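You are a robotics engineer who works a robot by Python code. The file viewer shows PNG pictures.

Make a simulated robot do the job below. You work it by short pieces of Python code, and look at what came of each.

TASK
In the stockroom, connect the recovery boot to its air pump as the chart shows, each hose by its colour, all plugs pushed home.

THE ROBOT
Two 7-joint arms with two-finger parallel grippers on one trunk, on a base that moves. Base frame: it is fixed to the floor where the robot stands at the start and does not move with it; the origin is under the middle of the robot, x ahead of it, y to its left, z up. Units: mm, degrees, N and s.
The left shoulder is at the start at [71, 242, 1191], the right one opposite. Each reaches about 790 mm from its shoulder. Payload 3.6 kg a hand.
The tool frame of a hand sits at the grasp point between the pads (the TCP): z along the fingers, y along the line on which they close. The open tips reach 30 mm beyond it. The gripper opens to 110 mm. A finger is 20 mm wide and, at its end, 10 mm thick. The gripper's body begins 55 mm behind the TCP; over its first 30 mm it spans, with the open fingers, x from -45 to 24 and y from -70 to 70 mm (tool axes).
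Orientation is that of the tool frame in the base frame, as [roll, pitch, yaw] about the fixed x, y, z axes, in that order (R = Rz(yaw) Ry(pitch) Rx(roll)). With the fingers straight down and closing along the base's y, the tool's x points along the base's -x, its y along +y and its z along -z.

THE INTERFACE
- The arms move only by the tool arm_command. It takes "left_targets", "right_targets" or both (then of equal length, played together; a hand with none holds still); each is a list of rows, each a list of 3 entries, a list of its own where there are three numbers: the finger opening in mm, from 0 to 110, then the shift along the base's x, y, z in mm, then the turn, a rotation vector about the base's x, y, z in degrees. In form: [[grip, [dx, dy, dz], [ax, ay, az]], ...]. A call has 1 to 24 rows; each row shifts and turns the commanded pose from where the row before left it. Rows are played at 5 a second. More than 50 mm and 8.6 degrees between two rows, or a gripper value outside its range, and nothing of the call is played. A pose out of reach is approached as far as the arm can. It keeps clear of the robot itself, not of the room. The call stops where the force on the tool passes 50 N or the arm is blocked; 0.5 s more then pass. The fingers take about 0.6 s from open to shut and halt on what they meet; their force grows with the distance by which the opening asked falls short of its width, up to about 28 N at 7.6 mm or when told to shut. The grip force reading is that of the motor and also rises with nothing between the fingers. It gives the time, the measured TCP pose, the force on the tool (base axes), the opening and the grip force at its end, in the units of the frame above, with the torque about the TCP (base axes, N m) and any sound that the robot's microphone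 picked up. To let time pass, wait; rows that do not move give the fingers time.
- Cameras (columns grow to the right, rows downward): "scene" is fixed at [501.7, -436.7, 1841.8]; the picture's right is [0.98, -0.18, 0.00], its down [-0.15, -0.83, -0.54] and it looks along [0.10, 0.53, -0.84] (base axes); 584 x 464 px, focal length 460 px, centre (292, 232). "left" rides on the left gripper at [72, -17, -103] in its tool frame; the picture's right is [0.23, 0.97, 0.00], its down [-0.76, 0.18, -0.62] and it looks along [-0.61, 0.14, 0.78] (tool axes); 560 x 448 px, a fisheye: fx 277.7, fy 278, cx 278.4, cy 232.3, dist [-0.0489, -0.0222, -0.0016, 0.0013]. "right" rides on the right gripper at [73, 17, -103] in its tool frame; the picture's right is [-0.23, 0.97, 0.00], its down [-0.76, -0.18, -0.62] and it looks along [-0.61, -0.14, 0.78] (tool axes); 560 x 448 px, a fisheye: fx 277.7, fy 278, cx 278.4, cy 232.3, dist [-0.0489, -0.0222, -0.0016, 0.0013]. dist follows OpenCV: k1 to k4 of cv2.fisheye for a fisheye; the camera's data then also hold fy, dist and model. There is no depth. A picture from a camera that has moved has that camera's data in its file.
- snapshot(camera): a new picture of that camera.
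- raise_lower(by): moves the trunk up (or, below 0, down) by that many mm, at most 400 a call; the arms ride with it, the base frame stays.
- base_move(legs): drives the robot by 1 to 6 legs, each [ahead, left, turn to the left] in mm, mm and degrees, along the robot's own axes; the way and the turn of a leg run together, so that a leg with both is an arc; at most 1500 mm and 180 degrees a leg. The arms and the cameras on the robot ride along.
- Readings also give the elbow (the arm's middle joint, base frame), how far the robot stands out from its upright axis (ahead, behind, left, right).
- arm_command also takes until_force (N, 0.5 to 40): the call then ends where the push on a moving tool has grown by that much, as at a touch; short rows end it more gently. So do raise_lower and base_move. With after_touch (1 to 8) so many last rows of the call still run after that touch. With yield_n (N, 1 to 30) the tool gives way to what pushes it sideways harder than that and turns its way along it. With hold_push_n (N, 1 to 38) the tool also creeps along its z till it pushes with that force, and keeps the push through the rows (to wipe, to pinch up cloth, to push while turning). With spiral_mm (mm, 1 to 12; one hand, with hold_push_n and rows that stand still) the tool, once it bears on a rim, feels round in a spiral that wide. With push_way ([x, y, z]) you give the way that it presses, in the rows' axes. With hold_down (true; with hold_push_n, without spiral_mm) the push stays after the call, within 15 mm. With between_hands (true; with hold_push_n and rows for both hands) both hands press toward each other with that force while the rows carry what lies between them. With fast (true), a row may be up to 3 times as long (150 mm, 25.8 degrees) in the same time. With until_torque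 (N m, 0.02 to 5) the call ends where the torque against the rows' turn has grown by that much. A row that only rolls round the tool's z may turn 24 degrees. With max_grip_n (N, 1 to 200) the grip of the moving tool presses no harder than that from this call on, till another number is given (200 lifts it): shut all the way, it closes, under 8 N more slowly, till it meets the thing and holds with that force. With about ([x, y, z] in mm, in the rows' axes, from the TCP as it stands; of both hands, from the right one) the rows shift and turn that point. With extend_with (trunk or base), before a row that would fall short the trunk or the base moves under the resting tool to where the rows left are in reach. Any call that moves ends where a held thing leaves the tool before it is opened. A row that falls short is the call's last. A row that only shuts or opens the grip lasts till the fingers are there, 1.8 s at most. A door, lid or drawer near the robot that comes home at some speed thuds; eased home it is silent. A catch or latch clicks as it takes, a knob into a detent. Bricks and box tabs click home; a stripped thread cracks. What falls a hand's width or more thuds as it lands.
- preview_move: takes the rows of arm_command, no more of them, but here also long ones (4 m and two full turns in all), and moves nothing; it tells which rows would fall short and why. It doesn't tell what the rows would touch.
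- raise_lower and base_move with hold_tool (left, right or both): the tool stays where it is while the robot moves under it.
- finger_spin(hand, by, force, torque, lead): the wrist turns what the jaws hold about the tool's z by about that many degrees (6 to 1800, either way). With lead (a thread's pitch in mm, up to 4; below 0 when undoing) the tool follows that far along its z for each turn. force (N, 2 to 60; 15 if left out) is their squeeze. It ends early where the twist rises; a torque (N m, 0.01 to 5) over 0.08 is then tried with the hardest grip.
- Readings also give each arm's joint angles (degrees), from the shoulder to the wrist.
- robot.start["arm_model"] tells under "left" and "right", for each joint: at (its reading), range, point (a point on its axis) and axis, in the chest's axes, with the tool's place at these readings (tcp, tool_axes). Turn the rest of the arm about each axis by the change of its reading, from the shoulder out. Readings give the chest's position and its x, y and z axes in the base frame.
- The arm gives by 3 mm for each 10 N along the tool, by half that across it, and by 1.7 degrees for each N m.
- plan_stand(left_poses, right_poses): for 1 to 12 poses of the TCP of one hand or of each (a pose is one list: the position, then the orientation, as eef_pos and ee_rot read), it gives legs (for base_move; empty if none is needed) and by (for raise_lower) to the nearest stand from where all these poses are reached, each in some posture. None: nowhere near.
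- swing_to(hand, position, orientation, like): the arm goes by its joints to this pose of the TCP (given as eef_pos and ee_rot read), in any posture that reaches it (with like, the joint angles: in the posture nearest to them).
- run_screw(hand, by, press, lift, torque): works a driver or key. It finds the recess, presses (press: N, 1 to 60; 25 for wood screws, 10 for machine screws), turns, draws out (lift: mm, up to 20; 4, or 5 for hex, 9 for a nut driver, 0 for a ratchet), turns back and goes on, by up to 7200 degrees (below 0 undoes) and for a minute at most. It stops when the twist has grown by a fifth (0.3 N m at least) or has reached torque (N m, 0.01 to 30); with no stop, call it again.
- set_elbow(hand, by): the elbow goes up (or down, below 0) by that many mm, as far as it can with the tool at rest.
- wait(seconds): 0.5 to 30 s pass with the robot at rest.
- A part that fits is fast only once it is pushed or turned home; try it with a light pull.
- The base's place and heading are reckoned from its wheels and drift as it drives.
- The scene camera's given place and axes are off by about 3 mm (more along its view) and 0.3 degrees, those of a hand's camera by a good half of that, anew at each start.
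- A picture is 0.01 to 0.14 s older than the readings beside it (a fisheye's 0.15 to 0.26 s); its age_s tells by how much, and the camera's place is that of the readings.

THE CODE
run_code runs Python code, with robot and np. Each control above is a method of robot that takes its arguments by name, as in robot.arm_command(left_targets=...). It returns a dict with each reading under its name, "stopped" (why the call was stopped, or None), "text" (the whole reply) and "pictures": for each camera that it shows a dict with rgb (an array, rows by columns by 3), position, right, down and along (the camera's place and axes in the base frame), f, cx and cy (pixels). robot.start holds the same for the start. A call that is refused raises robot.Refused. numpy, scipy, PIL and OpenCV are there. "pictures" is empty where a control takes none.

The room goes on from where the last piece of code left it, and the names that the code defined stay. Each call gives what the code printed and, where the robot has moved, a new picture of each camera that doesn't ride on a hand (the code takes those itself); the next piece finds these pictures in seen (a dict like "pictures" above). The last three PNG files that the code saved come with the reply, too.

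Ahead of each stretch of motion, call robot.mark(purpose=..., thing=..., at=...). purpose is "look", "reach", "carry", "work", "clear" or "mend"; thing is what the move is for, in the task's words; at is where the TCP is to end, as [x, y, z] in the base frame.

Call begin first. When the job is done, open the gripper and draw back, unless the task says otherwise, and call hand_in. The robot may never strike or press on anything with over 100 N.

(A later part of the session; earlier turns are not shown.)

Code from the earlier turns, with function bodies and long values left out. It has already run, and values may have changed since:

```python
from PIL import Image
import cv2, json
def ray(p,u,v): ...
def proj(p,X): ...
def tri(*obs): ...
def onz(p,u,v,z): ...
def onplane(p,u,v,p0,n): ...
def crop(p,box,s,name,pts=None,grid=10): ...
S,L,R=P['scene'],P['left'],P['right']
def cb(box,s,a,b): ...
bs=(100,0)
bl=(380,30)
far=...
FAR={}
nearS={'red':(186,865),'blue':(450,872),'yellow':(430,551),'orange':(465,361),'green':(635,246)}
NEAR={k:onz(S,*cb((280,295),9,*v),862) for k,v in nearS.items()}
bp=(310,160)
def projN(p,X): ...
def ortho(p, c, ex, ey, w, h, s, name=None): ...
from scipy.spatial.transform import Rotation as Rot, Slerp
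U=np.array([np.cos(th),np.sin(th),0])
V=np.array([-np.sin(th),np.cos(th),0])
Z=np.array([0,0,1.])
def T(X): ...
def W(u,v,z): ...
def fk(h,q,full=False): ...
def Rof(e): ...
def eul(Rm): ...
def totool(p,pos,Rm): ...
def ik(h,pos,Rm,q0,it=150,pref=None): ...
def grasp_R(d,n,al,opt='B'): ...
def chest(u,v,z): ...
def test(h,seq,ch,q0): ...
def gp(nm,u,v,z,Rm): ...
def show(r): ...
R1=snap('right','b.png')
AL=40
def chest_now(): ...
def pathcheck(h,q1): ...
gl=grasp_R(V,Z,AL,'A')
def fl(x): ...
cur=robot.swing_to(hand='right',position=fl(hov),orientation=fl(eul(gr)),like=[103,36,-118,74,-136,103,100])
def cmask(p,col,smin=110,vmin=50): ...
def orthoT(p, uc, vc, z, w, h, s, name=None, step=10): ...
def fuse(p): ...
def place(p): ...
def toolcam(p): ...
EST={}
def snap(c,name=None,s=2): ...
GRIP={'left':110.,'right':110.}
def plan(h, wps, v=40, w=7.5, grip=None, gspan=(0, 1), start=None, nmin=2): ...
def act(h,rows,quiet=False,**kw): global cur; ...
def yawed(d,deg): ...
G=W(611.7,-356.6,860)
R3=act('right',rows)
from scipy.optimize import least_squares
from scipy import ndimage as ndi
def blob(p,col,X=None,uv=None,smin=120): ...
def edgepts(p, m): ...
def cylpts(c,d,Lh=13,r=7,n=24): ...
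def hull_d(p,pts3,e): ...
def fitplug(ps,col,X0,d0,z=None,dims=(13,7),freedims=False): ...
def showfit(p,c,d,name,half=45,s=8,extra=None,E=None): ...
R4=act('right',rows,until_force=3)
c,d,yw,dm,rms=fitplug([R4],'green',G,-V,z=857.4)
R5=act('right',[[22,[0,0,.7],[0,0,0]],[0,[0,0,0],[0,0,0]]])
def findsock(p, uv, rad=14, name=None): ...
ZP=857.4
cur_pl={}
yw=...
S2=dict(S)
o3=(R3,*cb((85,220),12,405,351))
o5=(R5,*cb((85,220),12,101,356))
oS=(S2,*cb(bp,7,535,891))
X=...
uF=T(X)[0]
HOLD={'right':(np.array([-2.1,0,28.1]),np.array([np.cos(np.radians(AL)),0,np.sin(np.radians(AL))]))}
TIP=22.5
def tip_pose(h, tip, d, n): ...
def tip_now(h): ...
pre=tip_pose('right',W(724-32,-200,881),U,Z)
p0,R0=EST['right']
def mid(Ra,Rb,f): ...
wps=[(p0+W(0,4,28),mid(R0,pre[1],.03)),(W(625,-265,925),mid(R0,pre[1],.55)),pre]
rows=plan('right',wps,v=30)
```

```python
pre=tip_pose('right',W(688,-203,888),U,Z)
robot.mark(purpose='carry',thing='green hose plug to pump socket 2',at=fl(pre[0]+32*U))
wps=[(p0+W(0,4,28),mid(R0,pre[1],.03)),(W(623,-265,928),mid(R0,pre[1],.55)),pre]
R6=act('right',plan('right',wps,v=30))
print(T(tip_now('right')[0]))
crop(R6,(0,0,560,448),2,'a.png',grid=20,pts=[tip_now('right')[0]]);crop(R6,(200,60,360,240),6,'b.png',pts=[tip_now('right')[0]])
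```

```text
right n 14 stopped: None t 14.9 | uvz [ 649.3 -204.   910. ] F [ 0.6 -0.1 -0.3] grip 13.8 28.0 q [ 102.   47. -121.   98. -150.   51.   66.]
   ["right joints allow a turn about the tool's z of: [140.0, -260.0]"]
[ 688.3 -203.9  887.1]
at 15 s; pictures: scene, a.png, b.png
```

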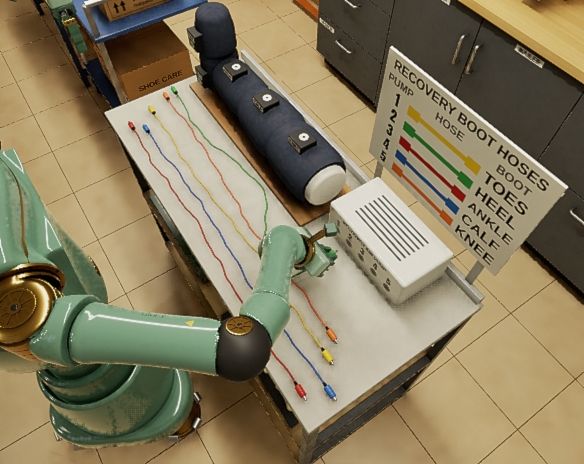

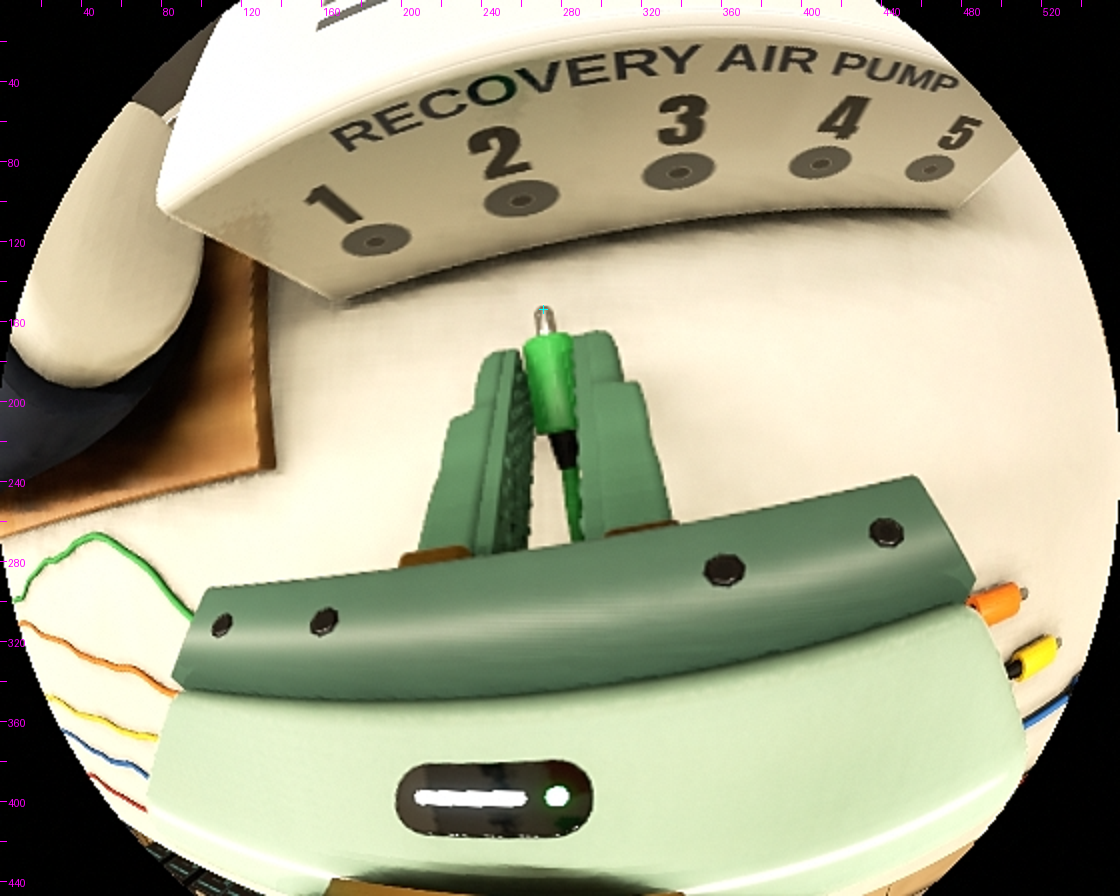

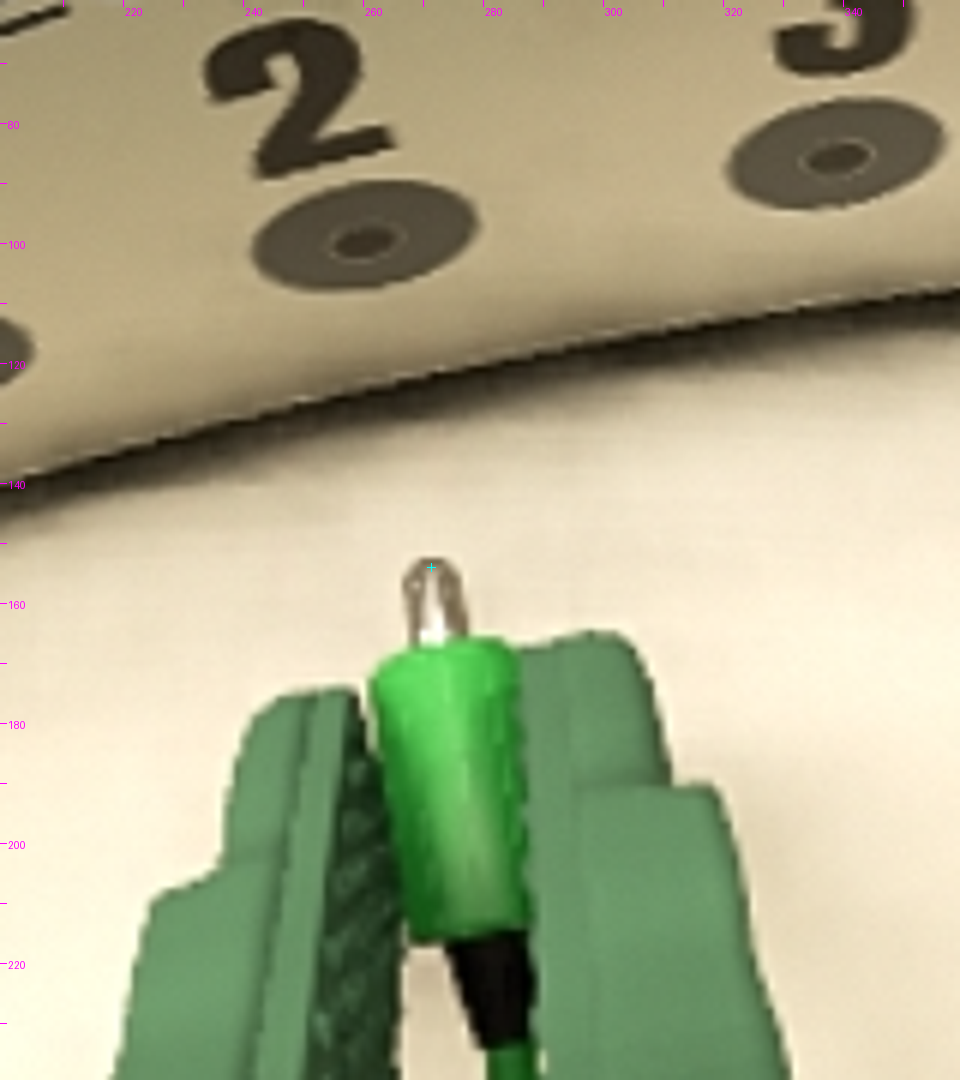

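```python
def disc(p,X,ex,ey,dark=True,w=30,s=6,rmax=13,dbg=None):
    # pixel of the centre of a disc on the plane (X,ex,ey), via a rectified patch
    X=np.array(X,float)
    for it in range(3):
        im=np.array(ortho(p,X,ex,ey,w,w,s)).astype(float).mean(2);n=im.shape[0]
        yy,xx=(np.mgrid[:n,:n]-n/2+.5)/s;rr=np.hypot(xx,yy)
        t=cv2.threshold(im[rr<rmax+1].astype('u1'),0,255,cv2.THRESH_OTSU)[0]
        m=((im<t) if dark else (im>t));m=ndi.binary_fill_holes(ndi.binary_opening(m,iterations=2));lab,k=ndi.label(m)
        i=np.argmax([((lab==j+1)&(rr<7)).sum() for j in range(k)])+1;m=lab==i
        cs,_=cv2.findContours(m.astype('u1'),cv2.RETR_EXTERNAL,cv2.CHAIN_APPROX_NONE);e=(max(cs,key=len)[:,0]-n/2+.5)/s
        f=least_squares(lambda x:np.hypot(*(e-x[:2]).T)-x[2],[xx[m].mean(),yy[m].mean(),9],loss='cauchy',f_scale=.4)
        X=X+f.x[0]*np.array(ex)+f.x[1]*np.array(ey)
    return proj(p,X),f.x[2],X
guess={1:(187.5,119.5),2:(260,99.5),3:(339,85.5),4:(410,81),5:(464.5,84)}
OBS=[]
for k,uv in guess.items():
    X=onplane(R6,*uv,W(721,0,0),U);uv2,r_,X2=disc(R6,X,-V,-Z);OBS.append((R6,k,uv2));print(k,uv2,round(r_,2),T(X2))
for p in(R3,R4,R5):
    uv2,r_,X2=disc(p,W(721,-346.5,889),-V,-Z);OBS.append((p,5,uv2));print(5,uv2,round(r_,2),T(X2))
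def pumpfit(OBS):
    def pos(x,k): return W(x[0],x[1],x[2])+yawed(-V,x[3])*x[4]*(k-3)
    s=least_squares(lambda x:np.concatenate([proj(p,pos(x,k))-uv for p,k,uv in OBS]),[721,-251,889,0,47])
    print('fit',np.round(s.x,2).tolist(),'res',s.fun.round(1));return {k:pos(s.x,k) for k in range(1,6)},yawed(U,s.x[3])
PS,PN=pumpfit(OBS)
print({k:T(v) for k,v in PS.items()})
ortho(R6,PS[3]+Z*10,-V,-Z,280,120,4,'a.png')
```

```text
1 [187.6 120. ] 10.63 [ 721.  -158.7  895.9]
2 [260.4  99.3] 10.77 [ 721.  -204.4  894.9]
3 [339.   85.5] 10.88 [ 721.  -250.8  893.8]
4 [409.9  81.1] 10.98 [ 721.  -297.8  892.8]
5 [464.7  83.9] 11.09 [ 721.  -345.4  891.7]
5 [117.9 248.5] 11.16 [ 721.  -346.6  889.9]
5 [ 92. 251.] 11.24 [ 721.  -346.8  890.5]
5 [ 92.5 249.1] 11.28 [ 721.  -347.5  890.2]
fit [723.42, -251.53, 889.49, -0.88, 47.82] res [ 0.2 -0.1 -0.1  0.1 -0.2  0.2 -0.2  0.3 -0.   0.3 -0.6 -0.5  0.1 -0.4
 -0.1  0.8]
{1: array([ 724.9, -155.9,  889.5]), 2: array([ 724.2, -203.7,  889.5]), 3: array([ 723.4, -251.5,  889.5]), 4: array([ 722.7, -299.3,  889.5]), 5: array([ 722. , -347.2,  889.5])}
at 15 s; pictures: a.png
```

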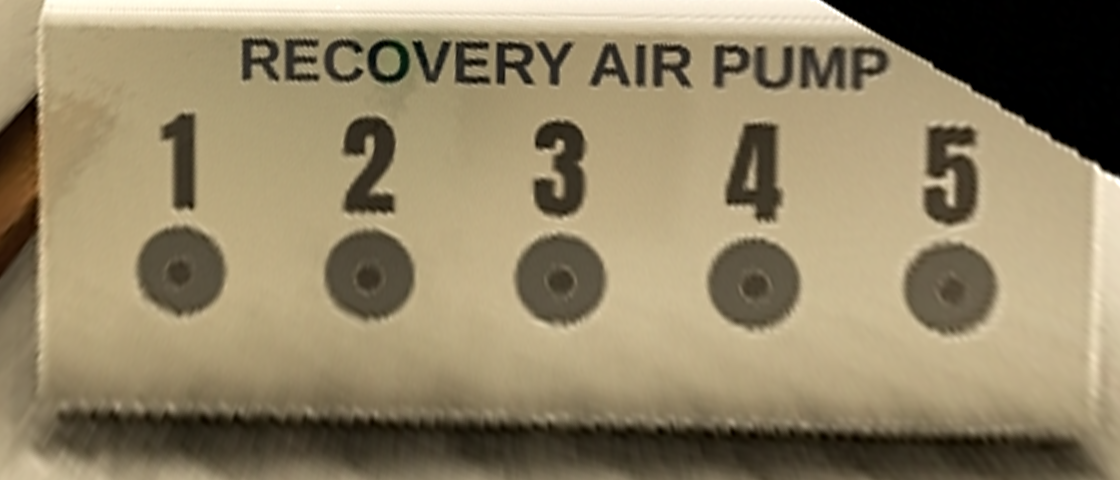

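```python
tg=PS[2]+Z*.7
R7=act('right',plan('right',[tip_pose('right',tg-4*PN,PN,Z)],v=12))
t_,d_=tip_now('right');print('tip',T(t_),T(d_)*100)
for k in(1,3,4,5,2):
    uv2,r_,X2=disc(R7,PS[k],yawed(PN,-90),-Z);print(k,round(r_,2),T(X2-PS[k]))
    if k!=2:OBS.append((R7,k,uv2))
PS,PN=pumpfit(OBS)
crop(R7,(230,110,320,200),10,'a.png',pts=[t_,t_+4*d_,PS[2]])
```

```text
right n 4 stopped: None t 16.2 | uvz [ 680.5 -202.4  914.9] F [ 0.  -0.2 -0.9] grip 13.8 28.3 q [ 103.   43. -121.   90. -144.   48.   63.]
   ["right joints allow a turn about the tool's z of: [140.0, -260.0]"]
tip [ 719.5 -203.   892.2] [100.   -1.7   0.4]
1 11.27 [ 0.   1.3 -0.9]
3 11.29 [-0.  -0.1 -1.3]
4 11.34 [-0.  -1.1 -1.5]
5 11.22 [-0.  -2.1 -1.6]
2 11.14 [ 0.   0.9 -0.9]
fit [722.91, -251.38, 890.12, -0.93, 47.83] res [-0.4  0.1 -0.4  0.3 -0.1  0.4  0.2  0.5  0.5  0.7 -0.6 -0.5 -0.  -0.3
 -0.2  0.9  0.7 -0.4  0.2 -0.3 -0.2 -0.3 -0.4 -0.3]
at 16 s; pictures: scene, a.png
```

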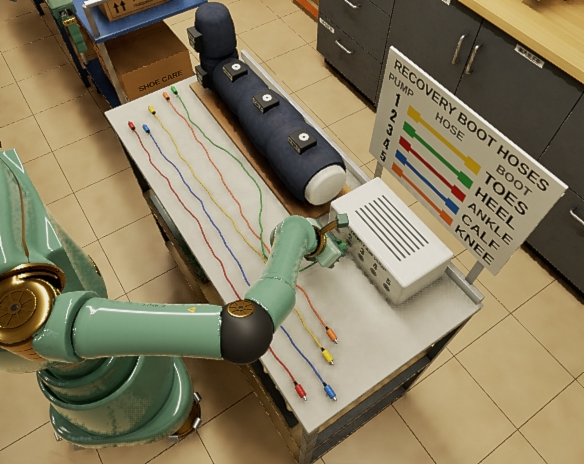

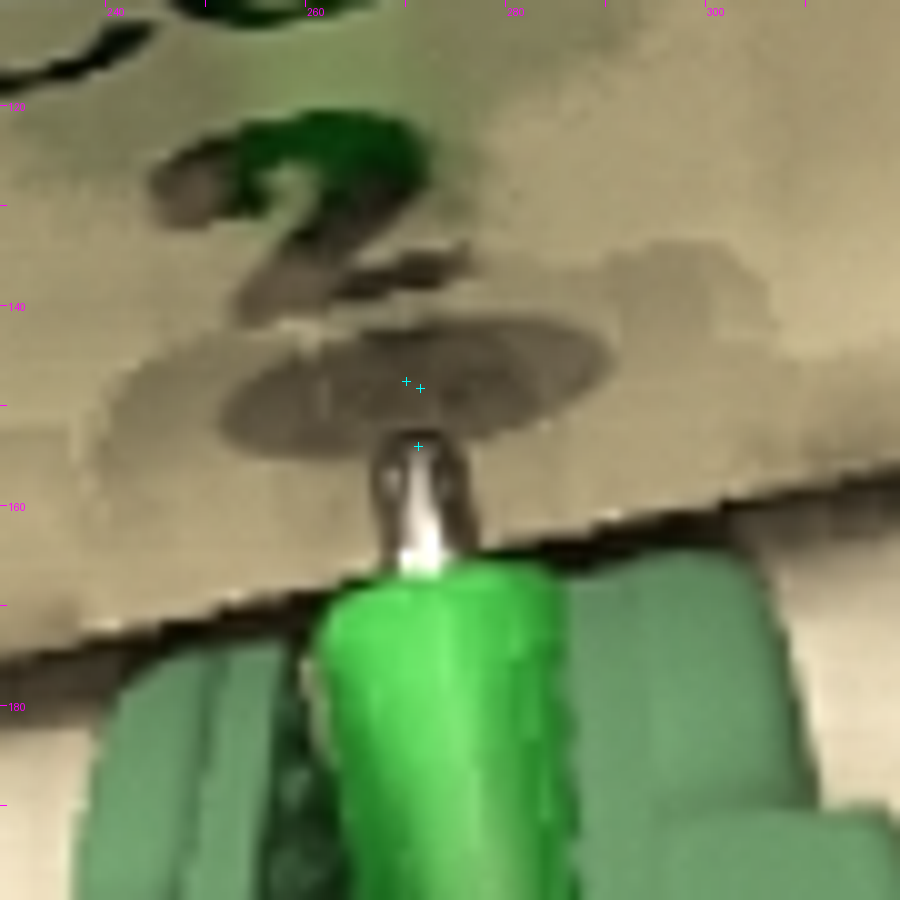

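```python
robot.mark(purpose='work',thing='push green hose plug home in pump socket 2',at=fl(EST['right'][0]+13*PN))
rows=[[0,fl(PN*1.5+(Z*-1.0 if i==0 else 0)),[0,0,0]] for i in range(10)]
R8=act('right',rows,until_force=6)
t_,d_=tip_now('right');print('tip',T(t_),'depth',(t_-PS[2])@PN)
crop(R8,(230,110,320,200),10,'a.png',pts=[t_,PS[2]])
```

```text
right n 10 stopped: stopped in row 6 (right hand): the force on the tool changed by as much as was asked; the commanded pose now lies on the row's line, as far along as the tool got t 17.9 | uvz [ 685.8 -202.4  914.2] F [-0.7 -1.9  1.5] grip 13.8 28.0 q [ 102.   42. -121.   88. -143.   47.   62.]
   ["right joints allow a turn about the tool's z of: [150.0, -250.0]", "stopped in row 6 (right hand): the force on the tool changed by as much as was asked; the commanded pose now lies on the row's line, as far along as the tool got"]
tip [ 724.9 -203.1  891.4] depth 1.1733109329436098
at 18 s; pictures: scene, a.png
```

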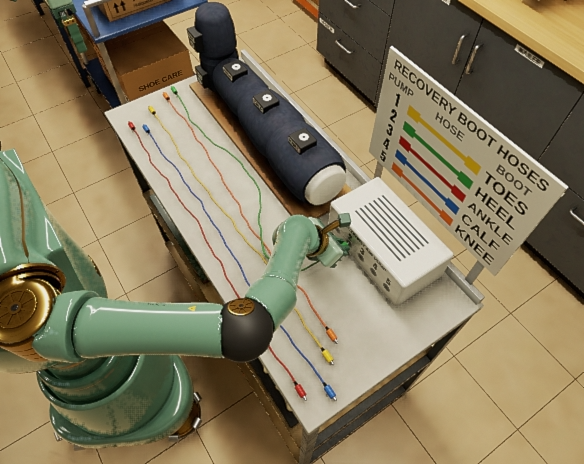

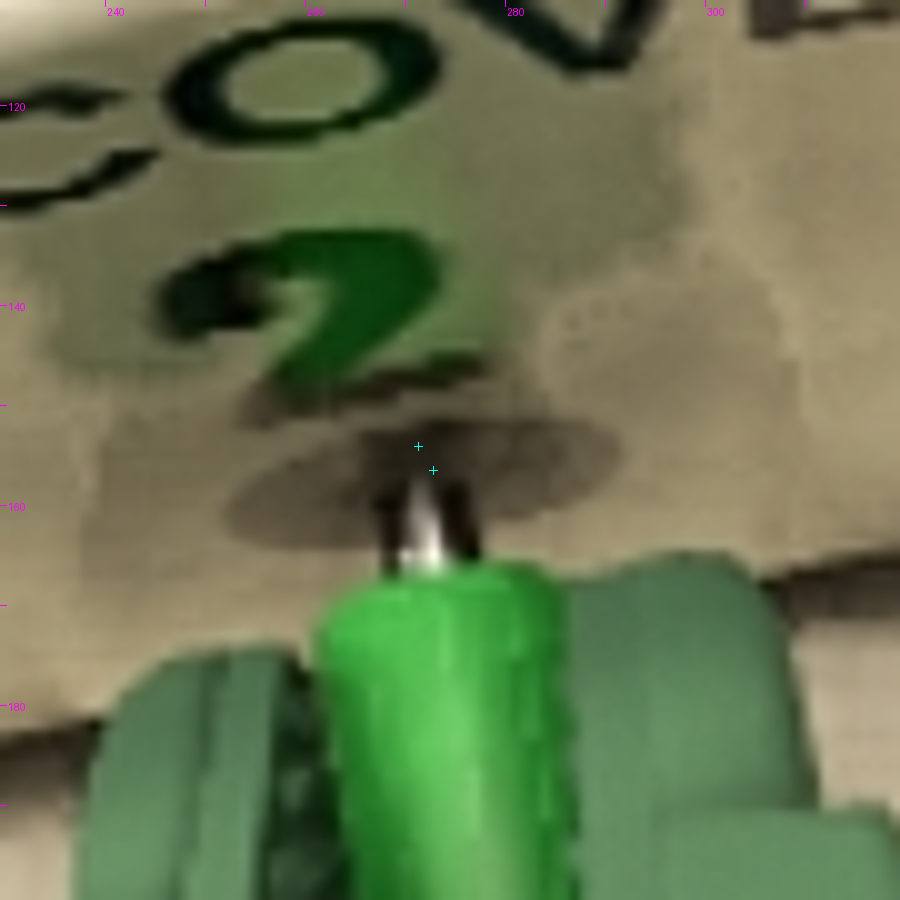

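```python
def still(h,n): return [[GRIP[h],[0,0,0],[0,0,0]] for _ in range(n)]
R9=act('right',still('right',3),hold_push_n=18,spiral_mm=2,push_way=fl(PN))
t_,d_=tip_now('right');print('tip',T(t_),'depth',(t_-PS[2])@PN)
crop(R9,(230,110,320,220),9,'a.png',pts=[t_,PS[2]])
```

```text
right n 3 stopped: stopped in row 3 (right hand): it sank and bears again, or is held from two sides; the commanded pose is now the measured one t 34.3 | uvz [ 693.6 -204.5  915.3] F [-2.9 -0.4  2.4] grip 13.8 28.1 q [ 100.   42. -117.   84. -133.   46.   53.]
   ["right joints allow a turn about the tool's z of: [160.0, -240.0]", 'the right tool went since the first touch: [7.1, 1.3, 1.6]', 'heard: snap', 'stopped in row 3 (right hand): it sank and bears again, or is held from two sides; the commanded pose is now the measured one']
tip [ 731.4 -203.9  890.6] depth 7.7140678427191265
at 34 s; pictures: scene, a.png
```

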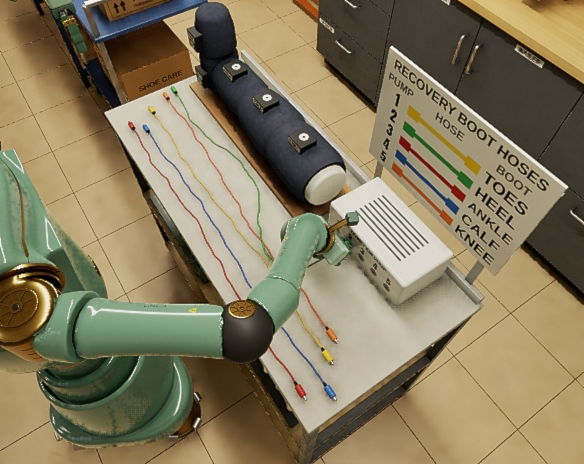

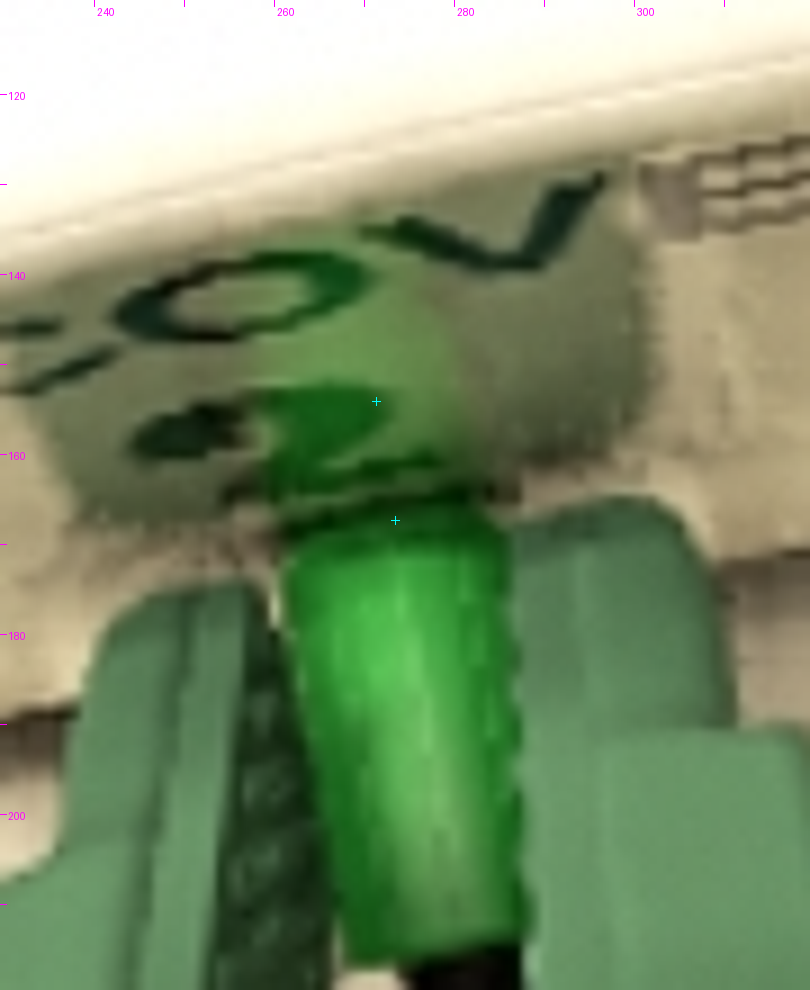

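```python
robot.mark(purpose='work',thing='light pull on green hose plug in pump socket 2',at=fl(EST['right'][0]))
R10=act('right',[[0,fl(-1.6*PN),[0,0,0]]]+still('right',3))
t_,d_=tip_now('right');print('tip',T(t_),'depth',(t_-PS[2])@PN)
a=crop(R9,(230,130,320,230),6,None);b=crop(R10,(230,130,320,230),6,None)
def side(ims,name):
    w=sum(i.width for i in ims);h_=max(i.height for i in ims);o=Image.new('RGB',(w,h_));x=0
    for i in ims:o.paste(i,(x,0));x+=i.width
    o.save(name)
side([a,b],'a.png');print(cur['text'])
```

```text
right n 4 stopped: None t 35.2 | uvz [ 693.1 -204.6  914.4] F [-0.9 -1.1  3.2] grip 13.8 28.2 q [ 100.   42. -117.   84. -133.   46.   53.]
   ["right joints allow a turn about the tool's z of: [160.0, -240.0]"]
tip [ 730.9 -204.   889.7] depth 7.254274550390583
t: 35.2
left_eef_pos: [176.2, 608.2, 1206.2]
left_ee_rot: [-179.9, 0.0, -156.4]
left_force: [1.4, 0.1, -0.2]
left_mean force: [0.05, 0.09, -0.03]
left_wrist_torque: [-0.01, 0.0, -0.01]
left_grip_width: 110.0
left_gripper_force: 0.1
left_joint angles: [12.0, 128.9, 7.2, 108.1, 164.0, -106.3, 52.2]
left_elbow: [-108.4, 564.1, 1388.5]
right_eef_pos: [717.8, 87.1, 915.2]
right_ee_rot: [-176.9, -37.2, 20.6]
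right_force: [-0.4, -1.4, 3.2]
right_mean force: [-0.61, -1.63, 3.03]
right_wrist_torque: [-0.02, -0.11, -0.04]
right_grip_width: 13.8
right_gripper_force: 28.2
right_joint angles: [100.3, 42.3, -116.6, 83.8, -133.0, 46.2, 52.6]
right_elbow: [475.7, -186.5, 1183.2]
right joints allow a turn about the tool's z of: [160.0, -240.0]
trunk travel left (down, up): [-305.0, 458.0]
robot x, y, heading: [5.9, 83.2, 23.8]
stands out: [681.0, 313.0, 558.0, 509.0]
chest position: [51.7, 102.8, 1191.1]
chest axes: [[0.907, 0.3962, -0.1429], [-0.4003, 0.9164, -0.0001], [0.1309, 0.0573, 0.9897]]
at 35 s; pictures: scene, a.png
```

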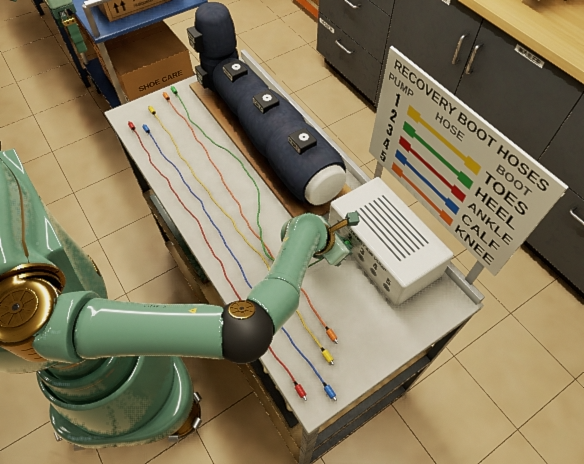

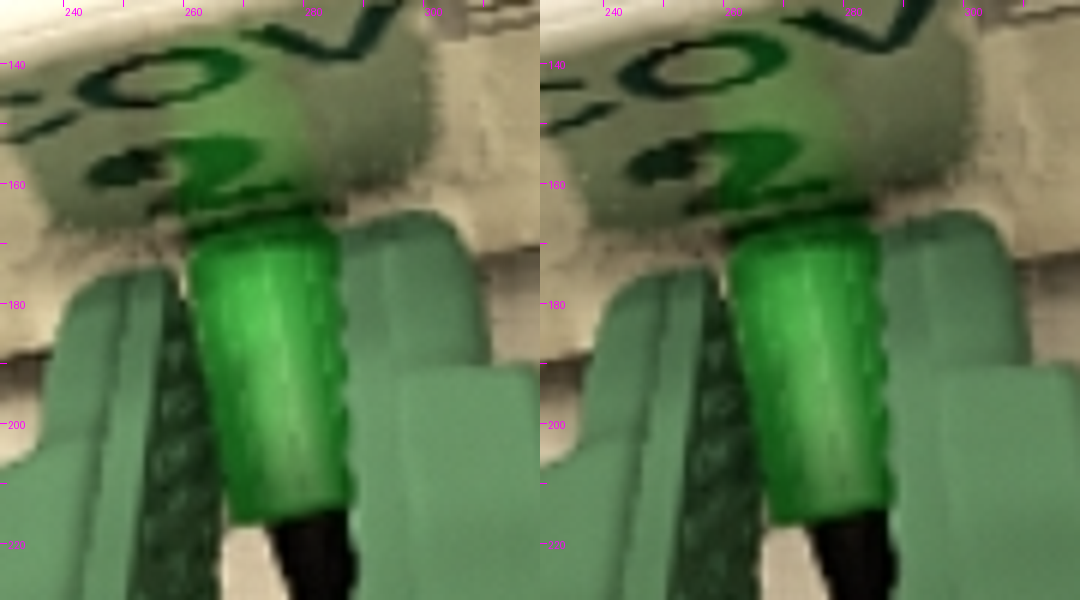

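```python
R11=act('right',[[0,fl(-.8*PN),[0,0,0]] for _ in range(4)]+still('right',2),until_force=5)
t_,d_=tip_now('right');print('tip',T(t_),'depth',(t_-PS[2])@PN, cur.get('right_mean force'))
a=crop(R9,(230,130,320,230),6,None);b=crop(R11,(230,130,320,230),6,None);side([a,b],'a.png')
```

```text
right n 6 stopped: stopped in row 4 (right hand): the force on the tool changed by as much as was asked; the commanded pose now lies on the row's line, as far along as the tool got t 36.5 | uvz [ 693.1 -205.   915.5] F [-0.3 -1.2  1.3] grip 13.8 28.2 q [ 100.   42. -116.   84. -134.   46.   53.]
   ["right joints allow a turn about the tool's z of: [160.0, -240.0]", "stopped in row 4 (right hand): the force on the tool changed by as much as was asked; the commanded pose now lies on the row's line, as far along as the tool got"]
tip [ 731.1 -204.4  891. ] depth 7.408343600351399 None
at 36 s; pictures: scene, a.png
```

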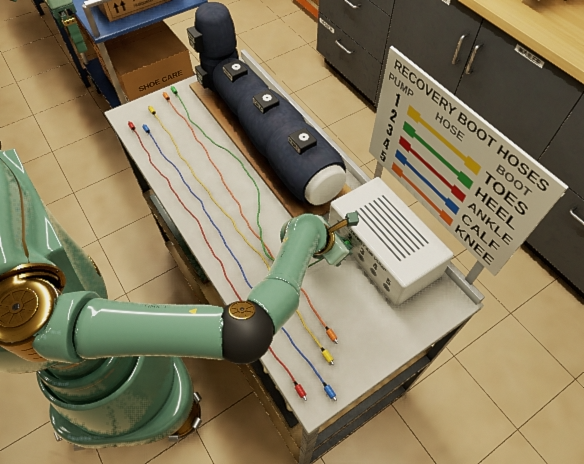

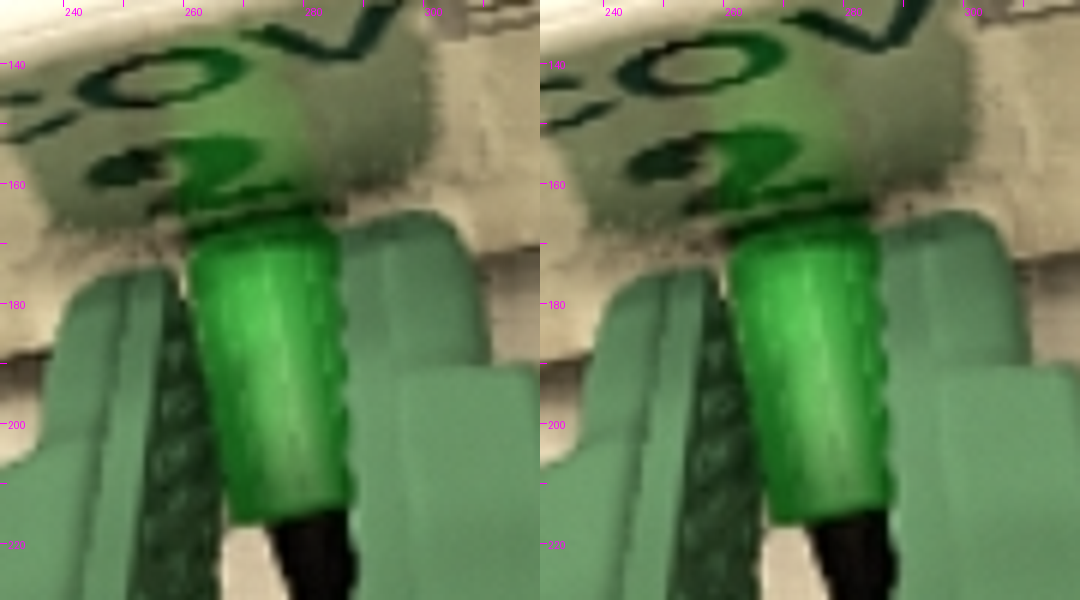

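```python
def hover_pose(c,d,up=30,back=17): 
    return (np.array([c[0],c[1],ZP])-back*d+(23.1+up)*Z,grasp_R(d,Z,AL,'A'))
p0,R0=EST['right'];hp=hover_pose(cur_pl['orange'],yawed(-V,-2.2),35)
robot.mark(purpose='clear',thing='green hose plug in pump socket 2',at=fl(hp[0]))
GRIP['right']=32.
rows=[[32,[0,0,0],[0,0,0]]]+plan('right',[(p0+W(-10,0,30),R0),(W(615,-265,960),mid(R0,hp[1],.5)),hp],v=35)
R12=act('right',rows)
crop(R12,(0,0,560,448),2,'a.png',grid=20)
Sx=snap('scene');crop(Sx,(220,170,400,330),6,'b.png')
```

```text
right n 15 stopped: None t 39.9 | uvz [ 558.4 -340.1  914.7] F [-1.2  0.4  0.1] grip 31.8 0.1 q [ 103.   44. -123.   88. -148.  111.  105.]
   ["right joints allow a turn about the tool's z of: [70.0, -290.0]"]
at 40 s; pictures: scene, a.png, b.png
```

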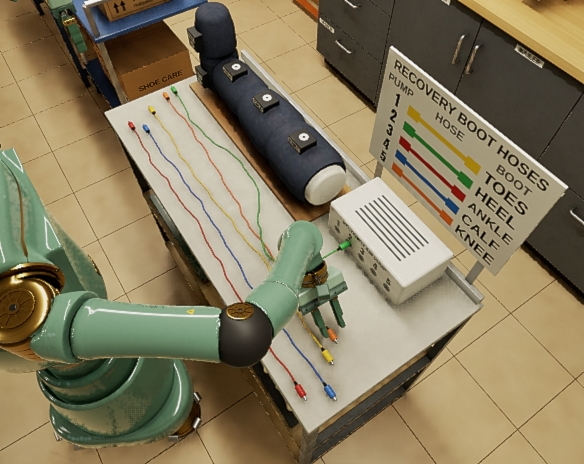

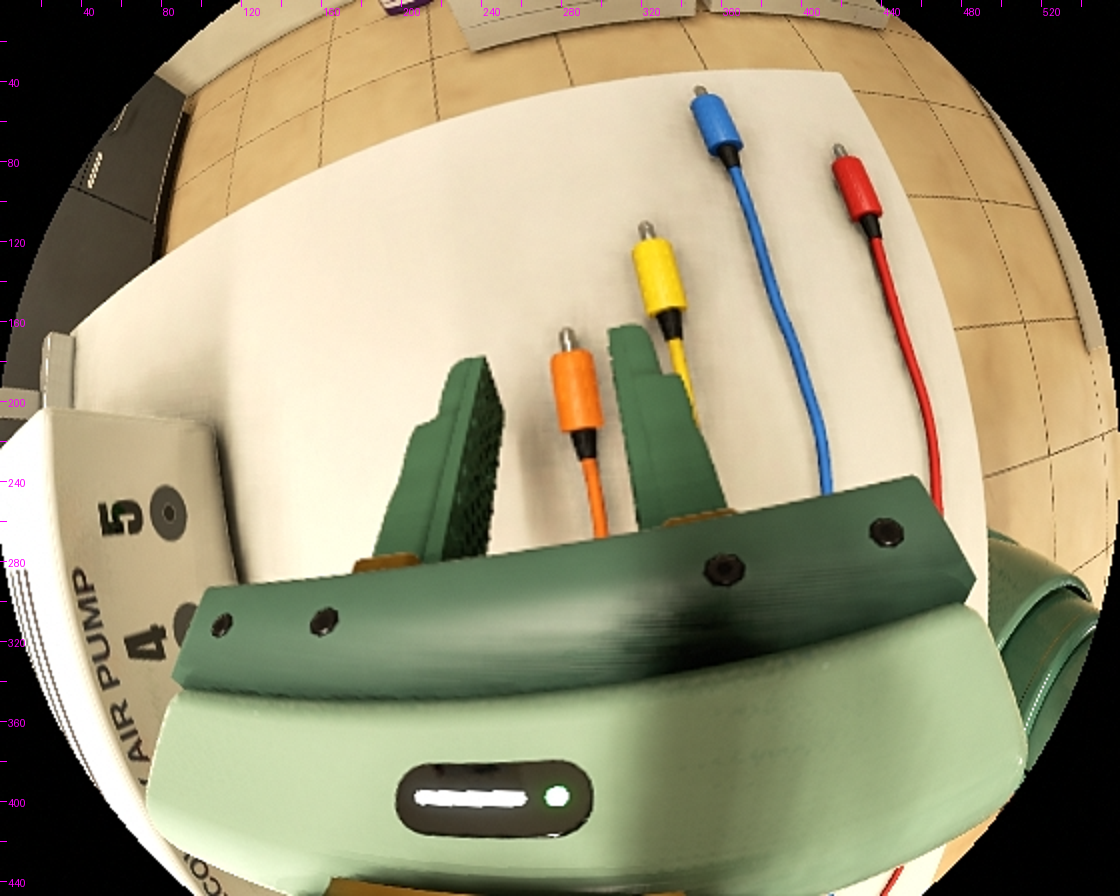

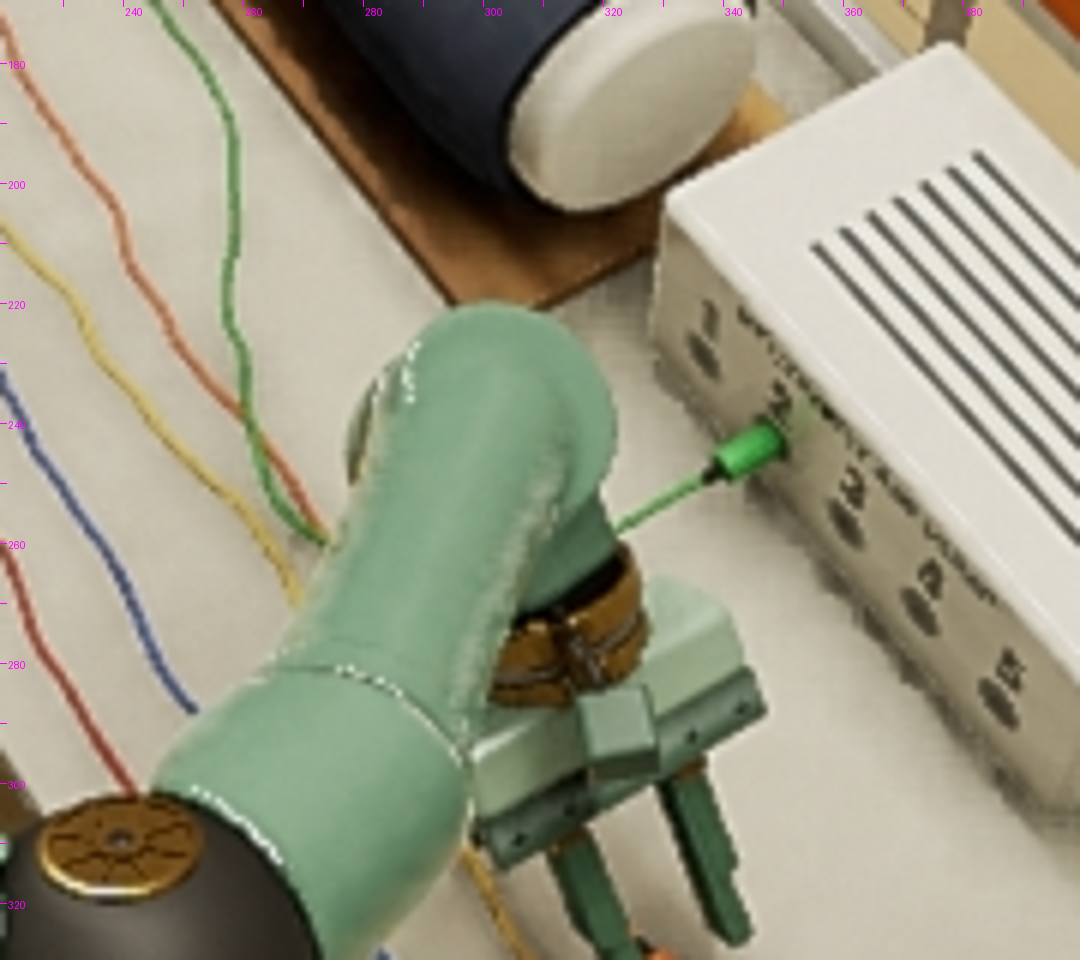

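```python
q=toolcam(R12)
for a in [(207,587),(915,477),(975,580),(175,685),(968,605),(185,690),(148,810),(1027,760)]:
    print(a,'z=-55',onplane(q,a[0]/2-.5,a[1]/2-.5,[0,0,-55],Z),'x=24',onplane(q,a[0]/2-.5,a[1]/2-.5,[24,0,0],np.array([1.,0,0])))
L2=snap('left')
crop(L2,(215,100,320,280),6,'a.png');crop(R1,(460,215,550,320),10,'b.png')
for k in FAR:
    c_,d_,yw,dm,rms=fitplug([L2],k,FAR[k],V,z=ZP);cur_pl['f'+k]=c_
    print(k,T(c_),round(yw,1),'scene',T(onz(S,*cb(bs,5,*far[k][0]),ZP)),'L0',T(onz(L,*cb(bl,5,*far[k][1]),ZP)))
```

```text
(207, 587) z=-55 [ 23.3 -55.9 -55. ] x=24 [ 24.  -54.9 -55.7]
(915, 477) z=-55 [ 22.5  55.3 -55. ] x=24 [ 24.   54.2 -56.4]
(975, 580) z=-55 [-10.1  80.3 -55. ] x=24 [ 24.   54.3 -74.7]
(175, 685) z=-55 [ -14.1 -107.9  -55. ] x=24 [ 24.  -52.8 -76. ]
(968, 605) z=-55 [-19.3  82.4 -55. ] x=24 [ 24.   51.7 -77.5]
(185, 690) z=-55 [ -16.2 -105.3  -55. ] x=24 [ 24.  -49.7 -76.6]
(148, 810) z=-55 [-552.  -866.9  -55. ] x=24 [ 24.  -51.4 -99. ]
(1027, 760) z=-55 [-552.4  469.9  -55. ] x=24 [ 24.   52.4 -99. ]
red [452.5 495.4 857.4] 0.1 scene [446.4 501.4 857.4] L0 [452.  498.3 857.4]
blue [483.6 459.6 857.4] -0.6 scene [478.6 467.  857.4] L0 [482.5 462.7 857.4]
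yellow [530.3 521.6 857.4] -0.6 scene [525.  529.5 857.4] L0 [530.3 526.2 857.4]
orange [588.1 553.  857.4] 5.3 scene [587.8 560.5 857.4] L0 [592.8 557.5 857.4]
green [627.8 561.1 857.4] 40.4 scene [621.1 563.7 857.4] L0 [626.1 558.3 857.4]
at 40 s; pictures: a.png, b.png
```

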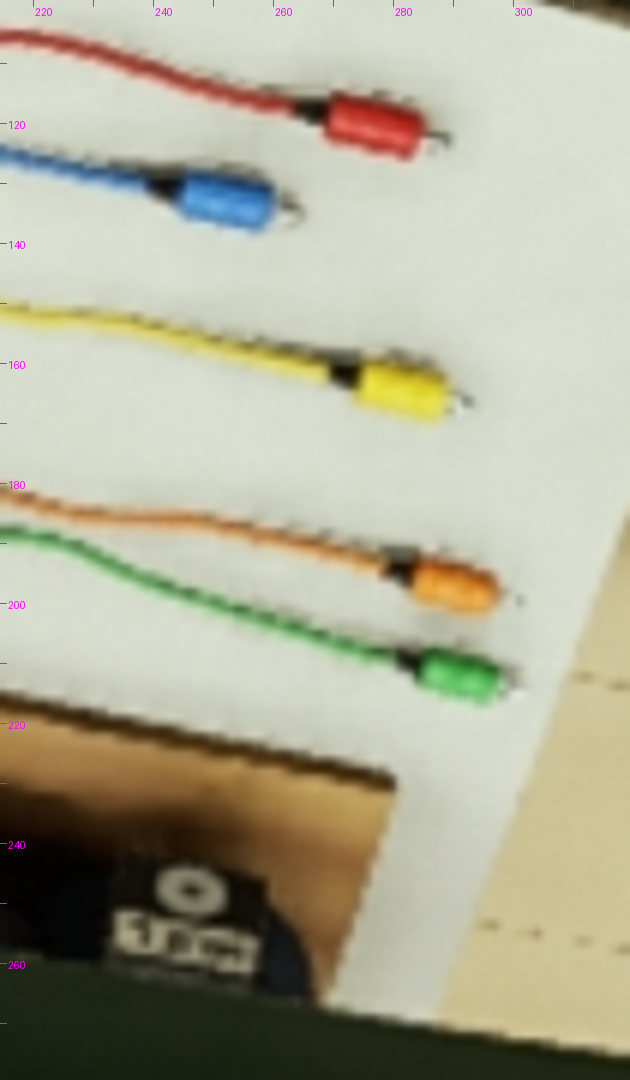

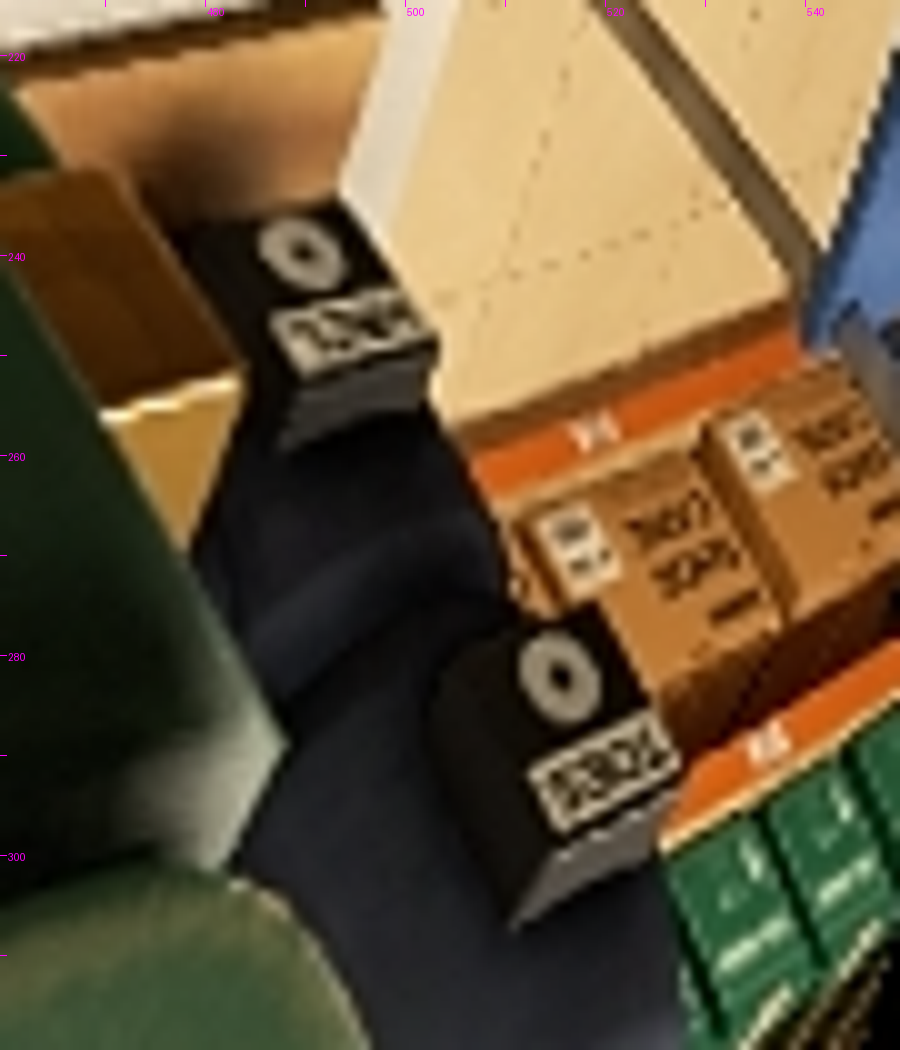

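```python
bl2=(215,100)
print('green',T(onz(L2,*cb(bl2,6,460,675),ZP)),'orange',T(onz(L2,*cb(bl2,6,455,585),ZP)))
L0=dict(L);L0['position']=L['position']+W(.5,-3.5,0)
oh=[(L2,*cb(bl2,6,191,889)),(R1,*cb((460,215),10,303,253)),(L0,*cb(bl,5,282,798))]
X,e=tri(*oh);print('heel',T(X),e);HEEL=X
X,e=tri(*oh[:2]);print('heel',T(X),e)
X,e=tri(oh[0],oh[2]);print('heel',T(X),e)
S3=dict(S);S3['position']=S['position']+W(5.5,-7,0)
X,e=tri(*oh,(S3,*cb(bs,5,502,393)));print('heel+S',T(X),e)
X,e=tri((R1,*cb((460,215),10,560,677)),(L0,*cb(bl,5,437,1007)));print('toes',T(X),e);TOES=X
X,e=tri((R1,*cb((460,215),10,560,677)),(L0,*cb(bl,5,437,1007)),(S3,*cb(bs,5,463,208)));print('toes+S',T(X),e)
print('heel block top corners',[T(tri((S3,*cb(bs,5,*a)),(L0,*cb(bl,5,*b)))[0]) for a,b in[((477,335),(367,843)),((512,383),(268,867))]])
print('toes block top corners',[T(tri((S3,*cb(bs,5,*a)),(L0,*cb(bl,5,*b)))[0]) for a,b in[((435,147),(537,1075)),((470,192),(432,1098))]])
print('board',T(onz(L2,*cb(bl2,6,397,783),856)))
```

```text
green [626.2 565.6 857.4] orange [593.2 555.2 857.4]
heel [691.3 491.5 912.6] [1.2, 1.9, 0.8]
heel [692.2 491.5 912. ] [1.5, 1.5]
heel [690.4 491.8 912.3] [0.4, 0.4]
heel+S [691.7 492.  914.4] [2.8, 1.8, 2.0, 5.2]
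toes [ 687.   485.5 1041.9] [0.8, 0.8]
toes+S [ 692.7  491.8 1040.1] [1.8, 3.7, 5.1]
heel block top corners [array([693.4, 515.1, 945.5]), array([692.8, 466.2, 947.8])]
toes block top corners [array([ 691.8,  512.2, 1073.3]), array([ 689.2,  464.8, 1074.3])]
board [675.6 556.3 856. ]
at 40 s; pictures: none, as the robot has not moved
```

```python
hovl=W(585,540,990);cp,cR=chest_now()
q2,e,er=ik('left',cR.T@(hovl-cp),cR.T@gl,[90,45,-92,75,90,-120,-20]);print(q2,e,er)
pathcheck('left',q2)
robot.mark(purpose='reach',thing='green hose, boot-end plug',at=fl(W(626,548,880.5)))
cur=robot.swing_to(hand='left',position=fl(hovl),orientation=fl(eul(gl)),like=fl(q2))
show(cur)
L3=snap('left','a.png')
```

```text
[  97.7   50.3  -99.6   81.5  101.6 -126.2  -15. ] 2.5579538487363607e-13 3.905175564101858e-14
0.00 tcp [ 403.  487. 1206.] z [ 0.  0. -1.] elbow [ 122.  557. 1390.] wrist [ 403.  487. 1396.]
0.12 tcp [ 391.  560. 1175.] z [ 0. -0. -1.] elbow [  96.  590. 1341.] wrist [ 384.  566. 1364.]
0.25 tcp [ 384.  606. 1121.] z [ 0.  -0.1 -1. ] elbow [  90.  613. 1287.] wrist [ 379.  619. 1311.]
0.38 tcp [ 390.  624. 1059.] z [-0.  -0.1 -1. ] elbow [ 104.  626. 1234.] wrist [ 393.  641. 1249.]
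0.50 tcp [ 410.  619. 1002.] z [-0.1 -0.1 -1. ] elbow [ 136.  627. 1189.] wrist [ 425.  632. 1191.]
0.62 tcp [443. 600. 961.] z [-0.1  0.  -1. ] elbow [ 180.  618. 1160.] wrist [ 469.  596. 1149.]
0.75 tcp [485. 577. 942.] z [-0.2  0.2 -1. ] elbow [ 232.  599. 1149.] wrist [ 515.  543. 1126.]
0.88 tcp [533. 556. 950.] z [-0.1  0.4 -0.9] elbow [ 283.  572. 1158.] wrist [ 555.  480. 1123.]
1.00 tcp [585. 540. 990.] z [-0.   0.6 -0.8] elbow [ 326.  538. 1184.] wrist [ 585.  418. 1136.]
stopped: None | t 43.6
left uvz [585.3 538.8 989.8] rot [179.9 -40.1 113.2] F [-0.   0.4  0.3] grip 110.0 0.1 q [  97.   51.  -98.   82.  102. -128.  -14.]
right uvz [ 558.  -339.4  914.1] rot [-179.9  -39.8  -68.7] F [ 0.8 -0.4  0.9] grip 31.8 0.0 q [ 104.   44. -124.   88. -147.  110.  105.]
at 44 s; pictures: scene, a.png
```

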